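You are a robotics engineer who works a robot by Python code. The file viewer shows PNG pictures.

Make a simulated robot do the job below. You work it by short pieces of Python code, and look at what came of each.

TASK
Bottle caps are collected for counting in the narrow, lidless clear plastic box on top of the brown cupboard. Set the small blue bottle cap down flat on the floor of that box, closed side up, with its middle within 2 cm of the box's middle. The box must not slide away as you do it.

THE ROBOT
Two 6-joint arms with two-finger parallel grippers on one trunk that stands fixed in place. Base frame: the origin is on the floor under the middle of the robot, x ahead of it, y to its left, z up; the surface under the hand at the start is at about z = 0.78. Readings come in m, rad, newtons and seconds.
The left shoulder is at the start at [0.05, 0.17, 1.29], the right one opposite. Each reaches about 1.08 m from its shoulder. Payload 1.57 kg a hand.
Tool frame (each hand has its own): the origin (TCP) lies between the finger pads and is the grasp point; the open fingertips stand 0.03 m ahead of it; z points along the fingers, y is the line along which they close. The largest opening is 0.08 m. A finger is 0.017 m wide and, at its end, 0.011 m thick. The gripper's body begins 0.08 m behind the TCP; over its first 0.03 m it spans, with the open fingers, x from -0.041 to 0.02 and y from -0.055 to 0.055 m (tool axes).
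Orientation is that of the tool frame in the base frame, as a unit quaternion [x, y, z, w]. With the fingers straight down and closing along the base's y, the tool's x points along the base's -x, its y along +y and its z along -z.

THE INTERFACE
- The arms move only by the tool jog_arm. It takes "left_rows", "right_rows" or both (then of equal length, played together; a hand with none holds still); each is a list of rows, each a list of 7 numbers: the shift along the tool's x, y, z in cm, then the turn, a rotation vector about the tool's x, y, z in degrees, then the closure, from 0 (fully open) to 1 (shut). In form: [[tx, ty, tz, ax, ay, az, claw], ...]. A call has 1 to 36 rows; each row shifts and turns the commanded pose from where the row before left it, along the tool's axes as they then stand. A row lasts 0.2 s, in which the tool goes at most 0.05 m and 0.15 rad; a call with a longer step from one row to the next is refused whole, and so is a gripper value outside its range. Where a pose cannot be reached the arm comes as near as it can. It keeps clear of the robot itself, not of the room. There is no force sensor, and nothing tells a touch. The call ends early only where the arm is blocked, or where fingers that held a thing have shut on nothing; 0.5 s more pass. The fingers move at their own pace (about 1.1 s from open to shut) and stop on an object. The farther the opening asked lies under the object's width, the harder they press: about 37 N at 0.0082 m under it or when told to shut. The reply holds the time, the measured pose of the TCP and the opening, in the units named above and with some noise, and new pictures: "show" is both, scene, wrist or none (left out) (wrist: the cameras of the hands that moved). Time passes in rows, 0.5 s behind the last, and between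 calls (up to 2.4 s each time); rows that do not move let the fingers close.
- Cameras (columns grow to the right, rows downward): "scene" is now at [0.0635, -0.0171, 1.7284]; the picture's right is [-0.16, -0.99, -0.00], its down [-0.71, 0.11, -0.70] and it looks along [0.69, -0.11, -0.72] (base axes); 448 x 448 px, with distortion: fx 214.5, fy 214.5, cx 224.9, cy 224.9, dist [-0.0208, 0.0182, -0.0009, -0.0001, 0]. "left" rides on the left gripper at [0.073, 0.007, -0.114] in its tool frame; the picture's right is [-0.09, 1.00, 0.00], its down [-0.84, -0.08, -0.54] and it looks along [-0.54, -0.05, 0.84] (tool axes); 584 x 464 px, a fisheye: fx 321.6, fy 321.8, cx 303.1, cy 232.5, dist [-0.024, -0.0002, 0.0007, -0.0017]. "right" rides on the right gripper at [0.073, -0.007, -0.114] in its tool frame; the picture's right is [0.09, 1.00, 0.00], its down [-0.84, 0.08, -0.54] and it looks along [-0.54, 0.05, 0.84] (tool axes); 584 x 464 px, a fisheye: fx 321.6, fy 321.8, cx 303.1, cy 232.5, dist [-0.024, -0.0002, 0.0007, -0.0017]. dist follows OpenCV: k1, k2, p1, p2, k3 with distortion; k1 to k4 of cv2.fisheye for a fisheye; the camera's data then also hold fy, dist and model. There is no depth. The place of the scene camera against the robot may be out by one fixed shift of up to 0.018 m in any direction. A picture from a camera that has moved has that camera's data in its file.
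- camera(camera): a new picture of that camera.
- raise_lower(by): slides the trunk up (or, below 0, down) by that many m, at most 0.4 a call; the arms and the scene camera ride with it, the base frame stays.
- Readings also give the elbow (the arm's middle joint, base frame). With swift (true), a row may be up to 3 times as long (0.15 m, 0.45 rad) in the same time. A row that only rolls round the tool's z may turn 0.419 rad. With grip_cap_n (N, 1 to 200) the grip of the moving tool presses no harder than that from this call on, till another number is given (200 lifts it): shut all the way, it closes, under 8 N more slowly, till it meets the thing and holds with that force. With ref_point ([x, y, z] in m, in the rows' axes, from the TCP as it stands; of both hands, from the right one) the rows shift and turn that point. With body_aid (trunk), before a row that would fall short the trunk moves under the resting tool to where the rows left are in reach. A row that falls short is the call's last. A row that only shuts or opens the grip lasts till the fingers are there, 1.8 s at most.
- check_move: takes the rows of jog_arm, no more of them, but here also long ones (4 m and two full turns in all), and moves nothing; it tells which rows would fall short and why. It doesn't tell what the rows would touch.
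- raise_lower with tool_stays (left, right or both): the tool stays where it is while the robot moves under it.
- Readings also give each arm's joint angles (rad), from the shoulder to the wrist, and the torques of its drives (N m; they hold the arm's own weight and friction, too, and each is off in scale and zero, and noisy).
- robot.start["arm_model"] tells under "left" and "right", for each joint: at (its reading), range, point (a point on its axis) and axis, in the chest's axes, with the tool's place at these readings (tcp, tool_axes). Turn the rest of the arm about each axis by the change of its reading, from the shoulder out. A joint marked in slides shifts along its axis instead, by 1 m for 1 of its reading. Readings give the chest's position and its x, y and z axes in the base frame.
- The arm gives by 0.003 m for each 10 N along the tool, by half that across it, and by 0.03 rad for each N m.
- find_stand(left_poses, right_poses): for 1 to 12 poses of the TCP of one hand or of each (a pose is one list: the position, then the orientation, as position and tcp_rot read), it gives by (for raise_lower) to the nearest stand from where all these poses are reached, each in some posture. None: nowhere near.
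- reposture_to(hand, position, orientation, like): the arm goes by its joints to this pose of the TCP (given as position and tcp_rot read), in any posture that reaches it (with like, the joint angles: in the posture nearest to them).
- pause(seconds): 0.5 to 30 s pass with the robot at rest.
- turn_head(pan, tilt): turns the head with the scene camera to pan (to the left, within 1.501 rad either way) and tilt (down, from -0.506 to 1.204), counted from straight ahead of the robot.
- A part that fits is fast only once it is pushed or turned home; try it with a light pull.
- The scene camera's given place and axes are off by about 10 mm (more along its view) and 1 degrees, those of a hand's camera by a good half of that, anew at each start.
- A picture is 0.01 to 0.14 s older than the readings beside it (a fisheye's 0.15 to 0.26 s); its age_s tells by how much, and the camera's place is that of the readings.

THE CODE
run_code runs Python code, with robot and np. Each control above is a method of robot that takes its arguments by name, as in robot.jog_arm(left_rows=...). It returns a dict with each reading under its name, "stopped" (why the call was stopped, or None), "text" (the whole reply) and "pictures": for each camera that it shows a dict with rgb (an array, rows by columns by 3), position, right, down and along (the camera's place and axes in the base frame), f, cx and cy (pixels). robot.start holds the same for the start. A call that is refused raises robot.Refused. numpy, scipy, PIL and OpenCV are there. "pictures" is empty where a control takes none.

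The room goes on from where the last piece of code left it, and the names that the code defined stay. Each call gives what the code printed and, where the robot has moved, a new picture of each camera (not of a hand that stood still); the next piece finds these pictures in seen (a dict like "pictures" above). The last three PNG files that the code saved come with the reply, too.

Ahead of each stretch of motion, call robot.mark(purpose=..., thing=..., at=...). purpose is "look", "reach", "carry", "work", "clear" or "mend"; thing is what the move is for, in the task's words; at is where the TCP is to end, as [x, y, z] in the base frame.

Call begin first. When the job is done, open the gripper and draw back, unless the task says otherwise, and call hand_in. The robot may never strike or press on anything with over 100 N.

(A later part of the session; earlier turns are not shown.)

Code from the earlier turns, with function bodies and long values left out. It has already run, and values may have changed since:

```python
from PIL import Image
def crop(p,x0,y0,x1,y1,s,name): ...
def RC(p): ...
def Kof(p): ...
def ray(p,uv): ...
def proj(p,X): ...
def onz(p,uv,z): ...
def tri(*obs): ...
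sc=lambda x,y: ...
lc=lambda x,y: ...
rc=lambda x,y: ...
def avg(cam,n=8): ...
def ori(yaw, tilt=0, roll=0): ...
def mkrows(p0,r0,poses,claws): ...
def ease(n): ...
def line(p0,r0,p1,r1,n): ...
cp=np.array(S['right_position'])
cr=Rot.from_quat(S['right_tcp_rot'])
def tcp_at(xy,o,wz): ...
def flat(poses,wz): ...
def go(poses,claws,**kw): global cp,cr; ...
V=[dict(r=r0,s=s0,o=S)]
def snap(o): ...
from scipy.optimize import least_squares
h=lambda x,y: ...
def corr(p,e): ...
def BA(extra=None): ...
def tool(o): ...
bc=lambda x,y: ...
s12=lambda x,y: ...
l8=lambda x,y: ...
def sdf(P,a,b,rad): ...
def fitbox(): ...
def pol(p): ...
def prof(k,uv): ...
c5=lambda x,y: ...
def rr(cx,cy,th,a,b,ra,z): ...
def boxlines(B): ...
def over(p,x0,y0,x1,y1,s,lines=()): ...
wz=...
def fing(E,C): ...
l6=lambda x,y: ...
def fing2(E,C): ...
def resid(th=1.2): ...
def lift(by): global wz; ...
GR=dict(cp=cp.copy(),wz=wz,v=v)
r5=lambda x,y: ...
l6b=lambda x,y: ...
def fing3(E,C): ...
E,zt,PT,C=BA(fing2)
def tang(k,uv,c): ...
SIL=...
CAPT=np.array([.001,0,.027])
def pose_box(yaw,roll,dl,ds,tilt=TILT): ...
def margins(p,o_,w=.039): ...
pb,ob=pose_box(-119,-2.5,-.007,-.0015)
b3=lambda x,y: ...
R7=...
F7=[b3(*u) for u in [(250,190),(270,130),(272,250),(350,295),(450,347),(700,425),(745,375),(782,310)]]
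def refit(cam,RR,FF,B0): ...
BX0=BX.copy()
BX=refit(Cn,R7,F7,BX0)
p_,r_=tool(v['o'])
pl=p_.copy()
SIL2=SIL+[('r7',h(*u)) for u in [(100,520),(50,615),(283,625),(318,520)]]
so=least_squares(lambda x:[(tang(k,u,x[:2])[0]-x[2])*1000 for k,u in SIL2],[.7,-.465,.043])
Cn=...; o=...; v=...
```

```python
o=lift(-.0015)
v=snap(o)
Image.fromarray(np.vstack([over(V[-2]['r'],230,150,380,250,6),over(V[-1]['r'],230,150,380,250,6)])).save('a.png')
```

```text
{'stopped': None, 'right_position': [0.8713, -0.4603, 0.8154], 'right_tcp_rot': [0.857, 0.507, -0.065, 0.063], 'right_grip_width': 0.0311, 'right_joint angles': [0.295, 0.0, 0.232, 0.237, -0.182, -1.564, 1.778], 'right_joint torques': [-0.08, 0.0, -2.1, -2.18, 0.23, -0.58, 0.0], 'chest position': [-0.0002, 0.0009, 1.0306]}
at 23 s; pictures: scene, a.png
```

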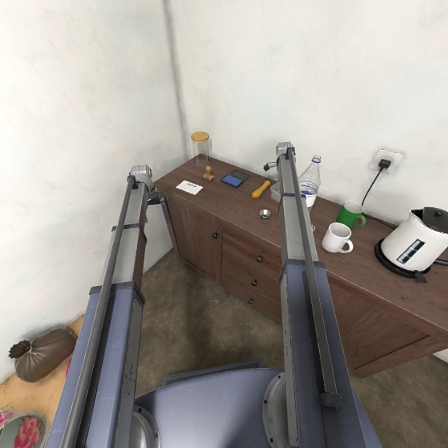

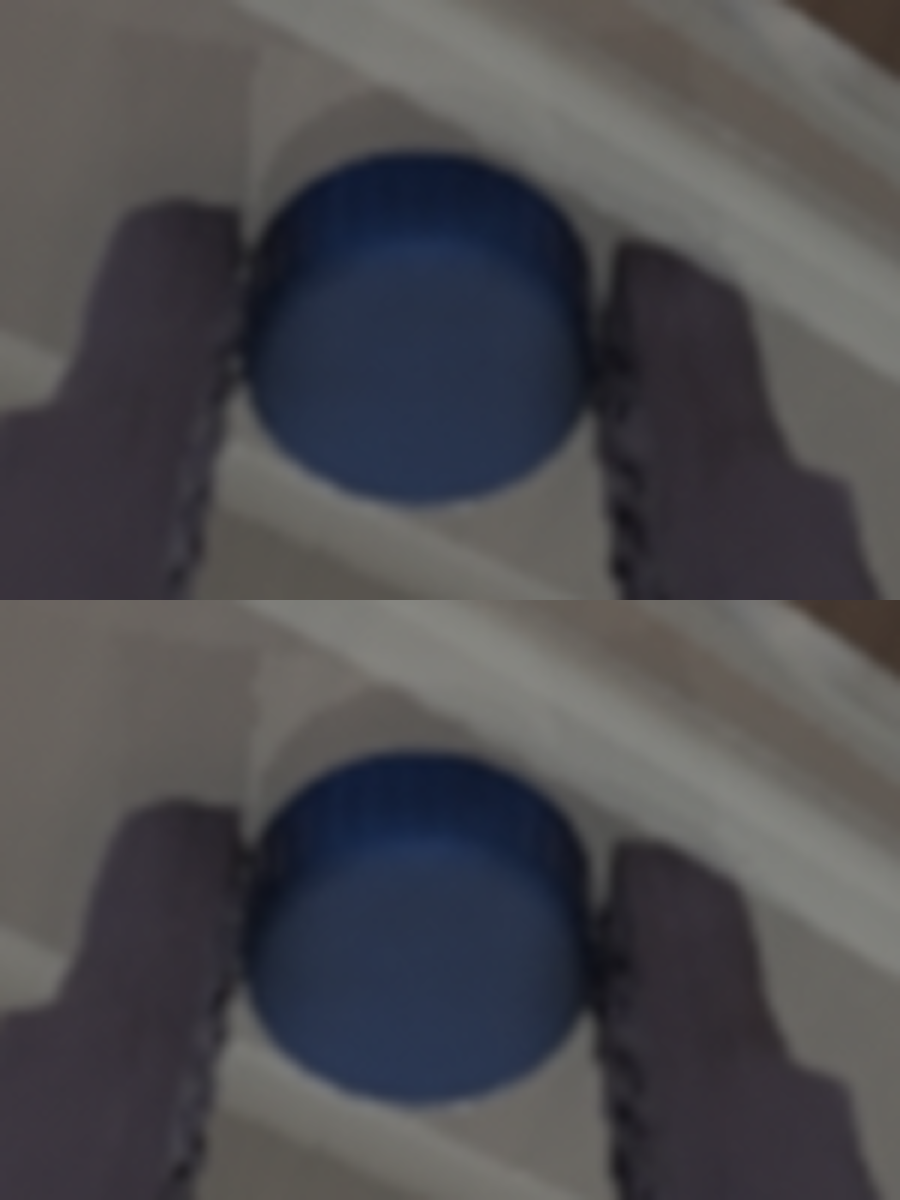

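```python
robot.mark(purpose="clear",thing="small blue bottle cap",at=[0.872,-0.461,0.975])
o=lift(.001)
o=go([(cp.copy(),cr)],0.51)
v=snap(o)
Image.fromarray(np.vstack([over(V[-3]['r'],200,80,440,260,3),over(V[-1]['r'],200,80,440,260,3)])).save('a.png')
```

```text
{'stopped': None, 'right_position': [0.8719, -0.4605, 0.8154], 'right_tcp_rot': [0.857, 0.507, -0.065, 0.062], 'right_grip_width': 0.0311, 'right_joint angles': [0.295, 0.0, 0.232, 0.237, -0.182, -1.566, 1.778], 'right_joint torques': [0.47, 0.04, -0.38, -0.34, 0.01, 0.16, 0.04], 'chest position': [0.0015, 0.0001, 1.033]}
t: 24.1
left_position: [0.7927, 0.1709, 0.8119]
left_tcp_rot: [0.0, 1.0, 0.001, -0.001]
left_grip_width: 0.0802
left_joint angles: [0.0, 0.0, 0.159, 0.183, 0.0, -1.571, 0.0]
left_joint torques: [0.13, -0.2, 0.04, 0.16, 0.0, -0.05, -0.01]
left_elbow: [0.6947, 0.1699, 1.0306]
right_position: [0.8716, -0.4606, 0.8155]
right_tcp_rot: [0.857, 0.507, -0.065, 0.062]
right_grip_width: 0.0385
right_joint angles: [0.295, 0.0, 0.232, 0.237, -0.182, -1.566, 1.778]
right_joint torques: [0.04, 0.04, 0.05, 0.45, -0.14, 0.04, 0.02]
right_elbow: [0.7852, -0.3942, 1.037]
right joints allow a turn about the tool's z of: [1.222, -4.712]
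trunk travel left (down, up): [-0.539, 0.431]
chest position: [0.0014, 0.0001, 1.0331]
chest axes: [[1.0, 0.0, -0.001], [0.0, 1.0, 0.0003], [0.001, -0.0003, 1.0]]
head pan, tilt: [-0.157, 0.798]
cmd [ 0.8721 -0.4615  0.8158] [ 0.8572  0.5071 -0.064   0.0629] stopped None
at 24 s; pictures: scene, right, a.png
```

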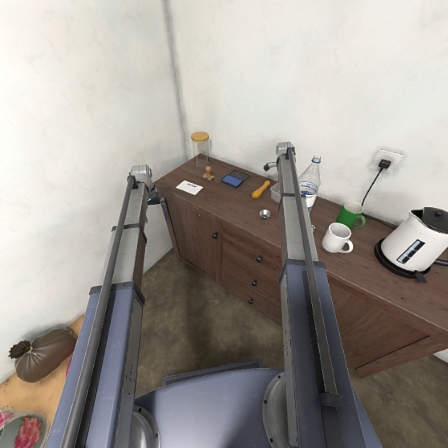

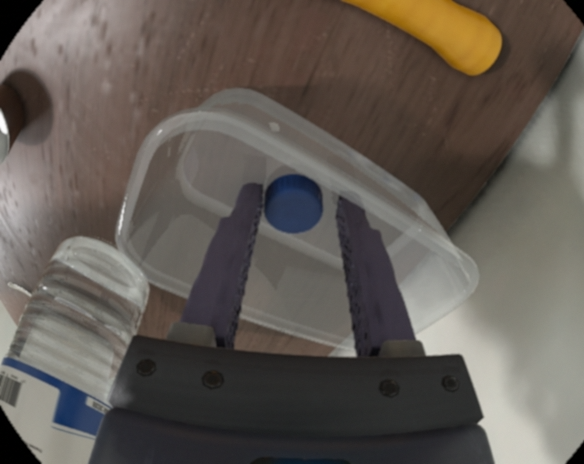

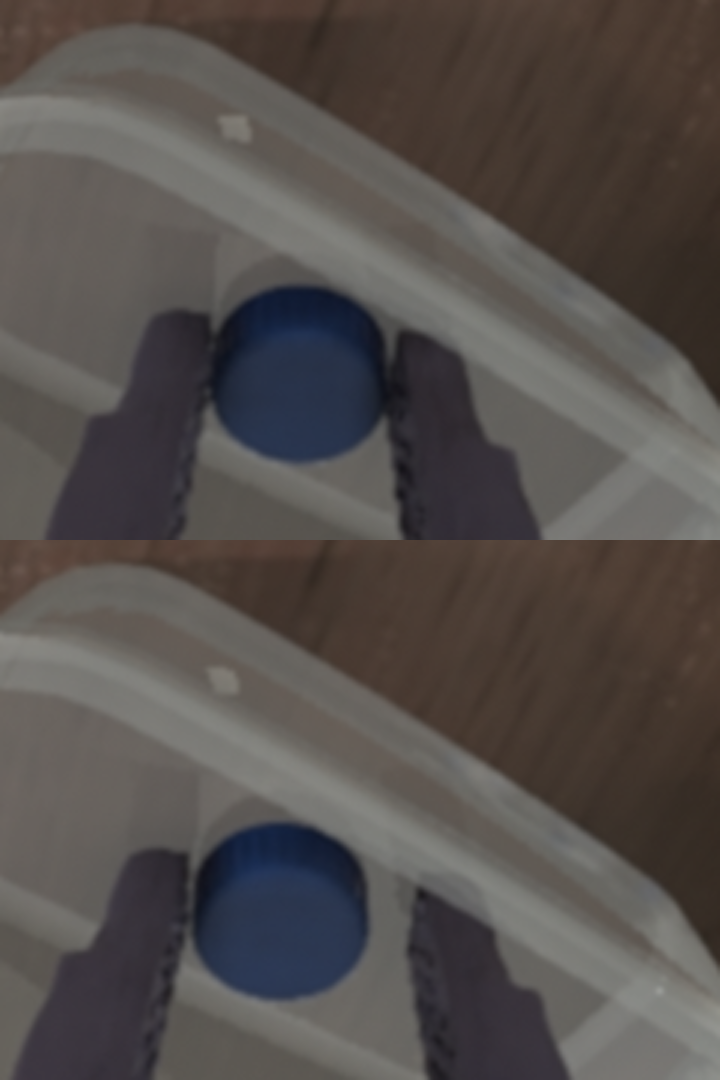

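```python
o=lift(.16)
o=go([(cp.copy(),cr)],0.0)
v=snap(o);Cn=corr(v['r'],E['r'])
Image.fromarray(over(Cn,180,20,420,220,5,boxlines(BX))).save('a.png')
crop(v['s'],170,130,420,320,4,'b.png')
```

```text
{'stopped': None, 'right_position': [0.8719, -0.4611, 0.9738], 'right_tcp_rot': [0.857, 0.507, -0.065, 0.062], 'right_grip_width': 0.0385, 'right_joint angles': [0.295, 0.0, 0.232, 0.236, -0.182, -1.566, 1.778], 'right_joint torques': [0.13, 0.04, 0.13, -0.13, -0.21, -0.02, 0.01], 'chest position': [0.0016, -0.0002, 1.1925]}
t: 27.4
left_position: [0.7937, 0.1702, 0.9726]
left_tcp_rot: [0.0, 1.0, 0.001, -0.001]
left_grip_width: 0.0802
left_joint angles: [0.0, 0.0, 0.159, 0.183, 0.0, -1.571, 0.0]
left_joint torques: [0.13, -0.18, 0.05, -0.17, 0.0, -0.04, -0.01]
left_elbow: [0.6906, 0.1704, 1.196]
right_position: [0.872, -0.4607, 0.974]
right_tcp_rot: [0.857, 0.507, -0.065, 0.062]
right_grip_width: 0.0802
right_joint angles: [0.295, 0.0, 0.232, 0.237, -0.182, -1.567, 1.78]
right_joint torques: [0.43, 0.0, -0.28, 0.08, -0.15, 0.03, -0.01]
right_elbow: [0.7855, -0.3966, 1.1899]
right joints allow a turn about the tool's z of: [1.222, -4.712]
trunk travel left (down, up): [-0.699, 0.271]
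chest position: [0.0014, -0.0002, 1.1926]
chest axes: [[1.0, 0.0, -0.001], [0.0, 1.0, 0.0004], [0.001, -0.0004, 1.0]]
head pan, tilt: [-0.157, 0.798]
cmd [ 0.8721 -0.4615  0.9758] [ 0.8572  0.5071 -0.064   0.0629] stopped None
at 27 s; pictures: scene, right, left, a.png, b.png
```

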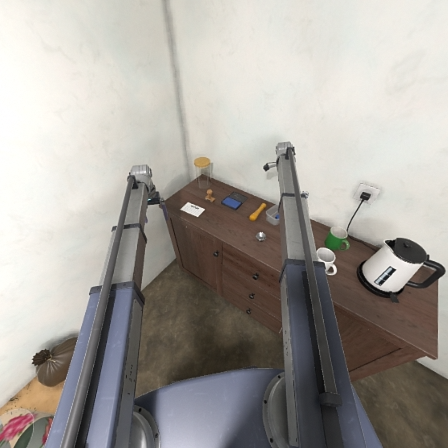

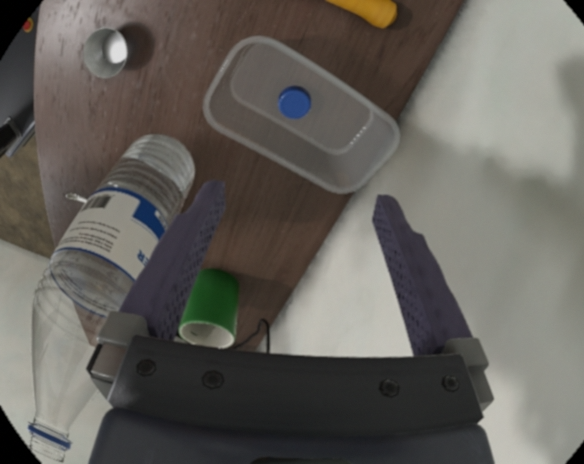

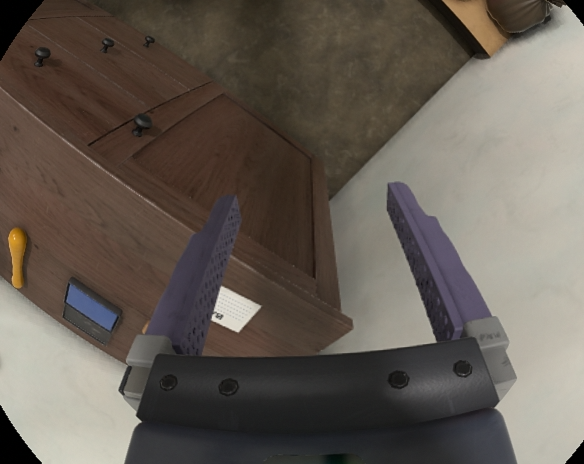

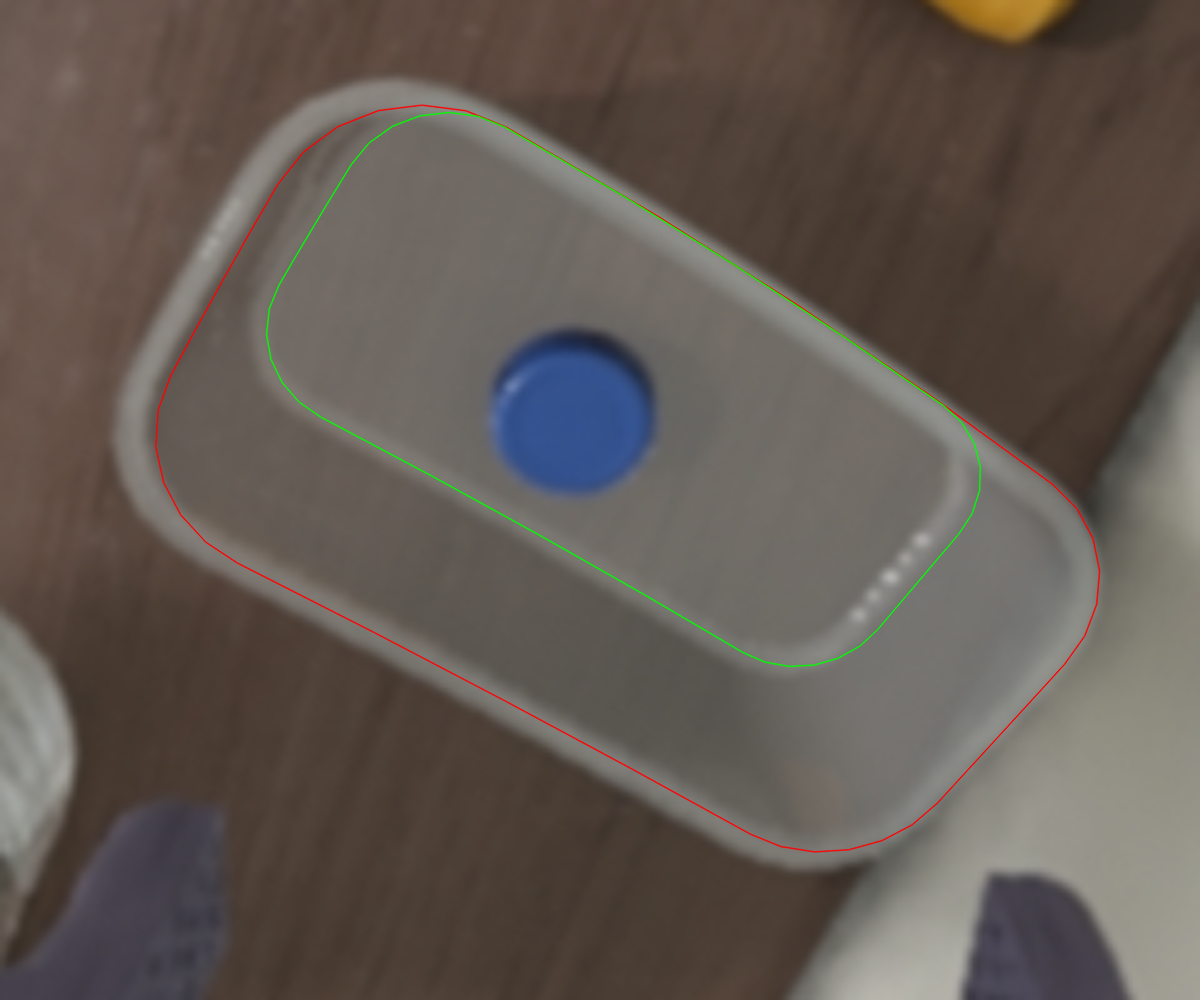

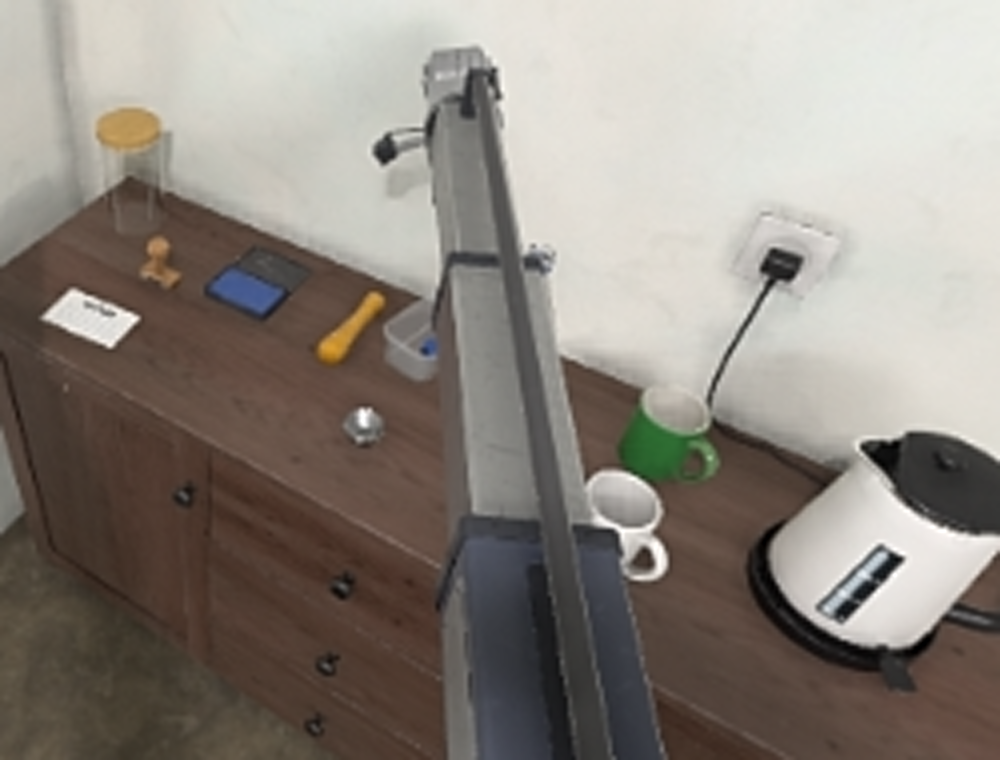

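```python
a5=lambda x,y:(180+(x+.5)/5-.5,20+(y+.5)/5-.5)
B2=refit(Cn,[a5(*u) for u in [(130,420),(215,240),(290,130),(400,92),(600,182),(800,305),(1040,485),(1085,590),(1000,725),(830,855),(600,760),(400,657),(190,545)]],[a5(*u) for u in [(255,320),(290,225),(320,417),(550,545),(790,662),(900,590),(965,480)]],BX)
c=onz(Cn,a5(572,420),zt+.014)
print('cap from middle',np.linalg.norm(c[:2]-B2[:2]),'box moved',np.linalg.norm(B2[:2]-BX[:2]))
```

```text
[ 0.8735 -0.4682 -1.0011  0.0592] -57.36063954359196 [ 0.4  0.6  0.8  0.5  0.2  0.9 -0.1 -0.5  0.2  0.2 -0.6  0.3  0.3 -0.8
  0.5  0.5  0.6  0.5  1.6 -0.1]
cap from middle 0.008812605036014689 box moved 0.003409724698437165
at 27 s; pictures: none, as the robot has not moved
```

Request:
hand_in()

```text
Handed in.
```

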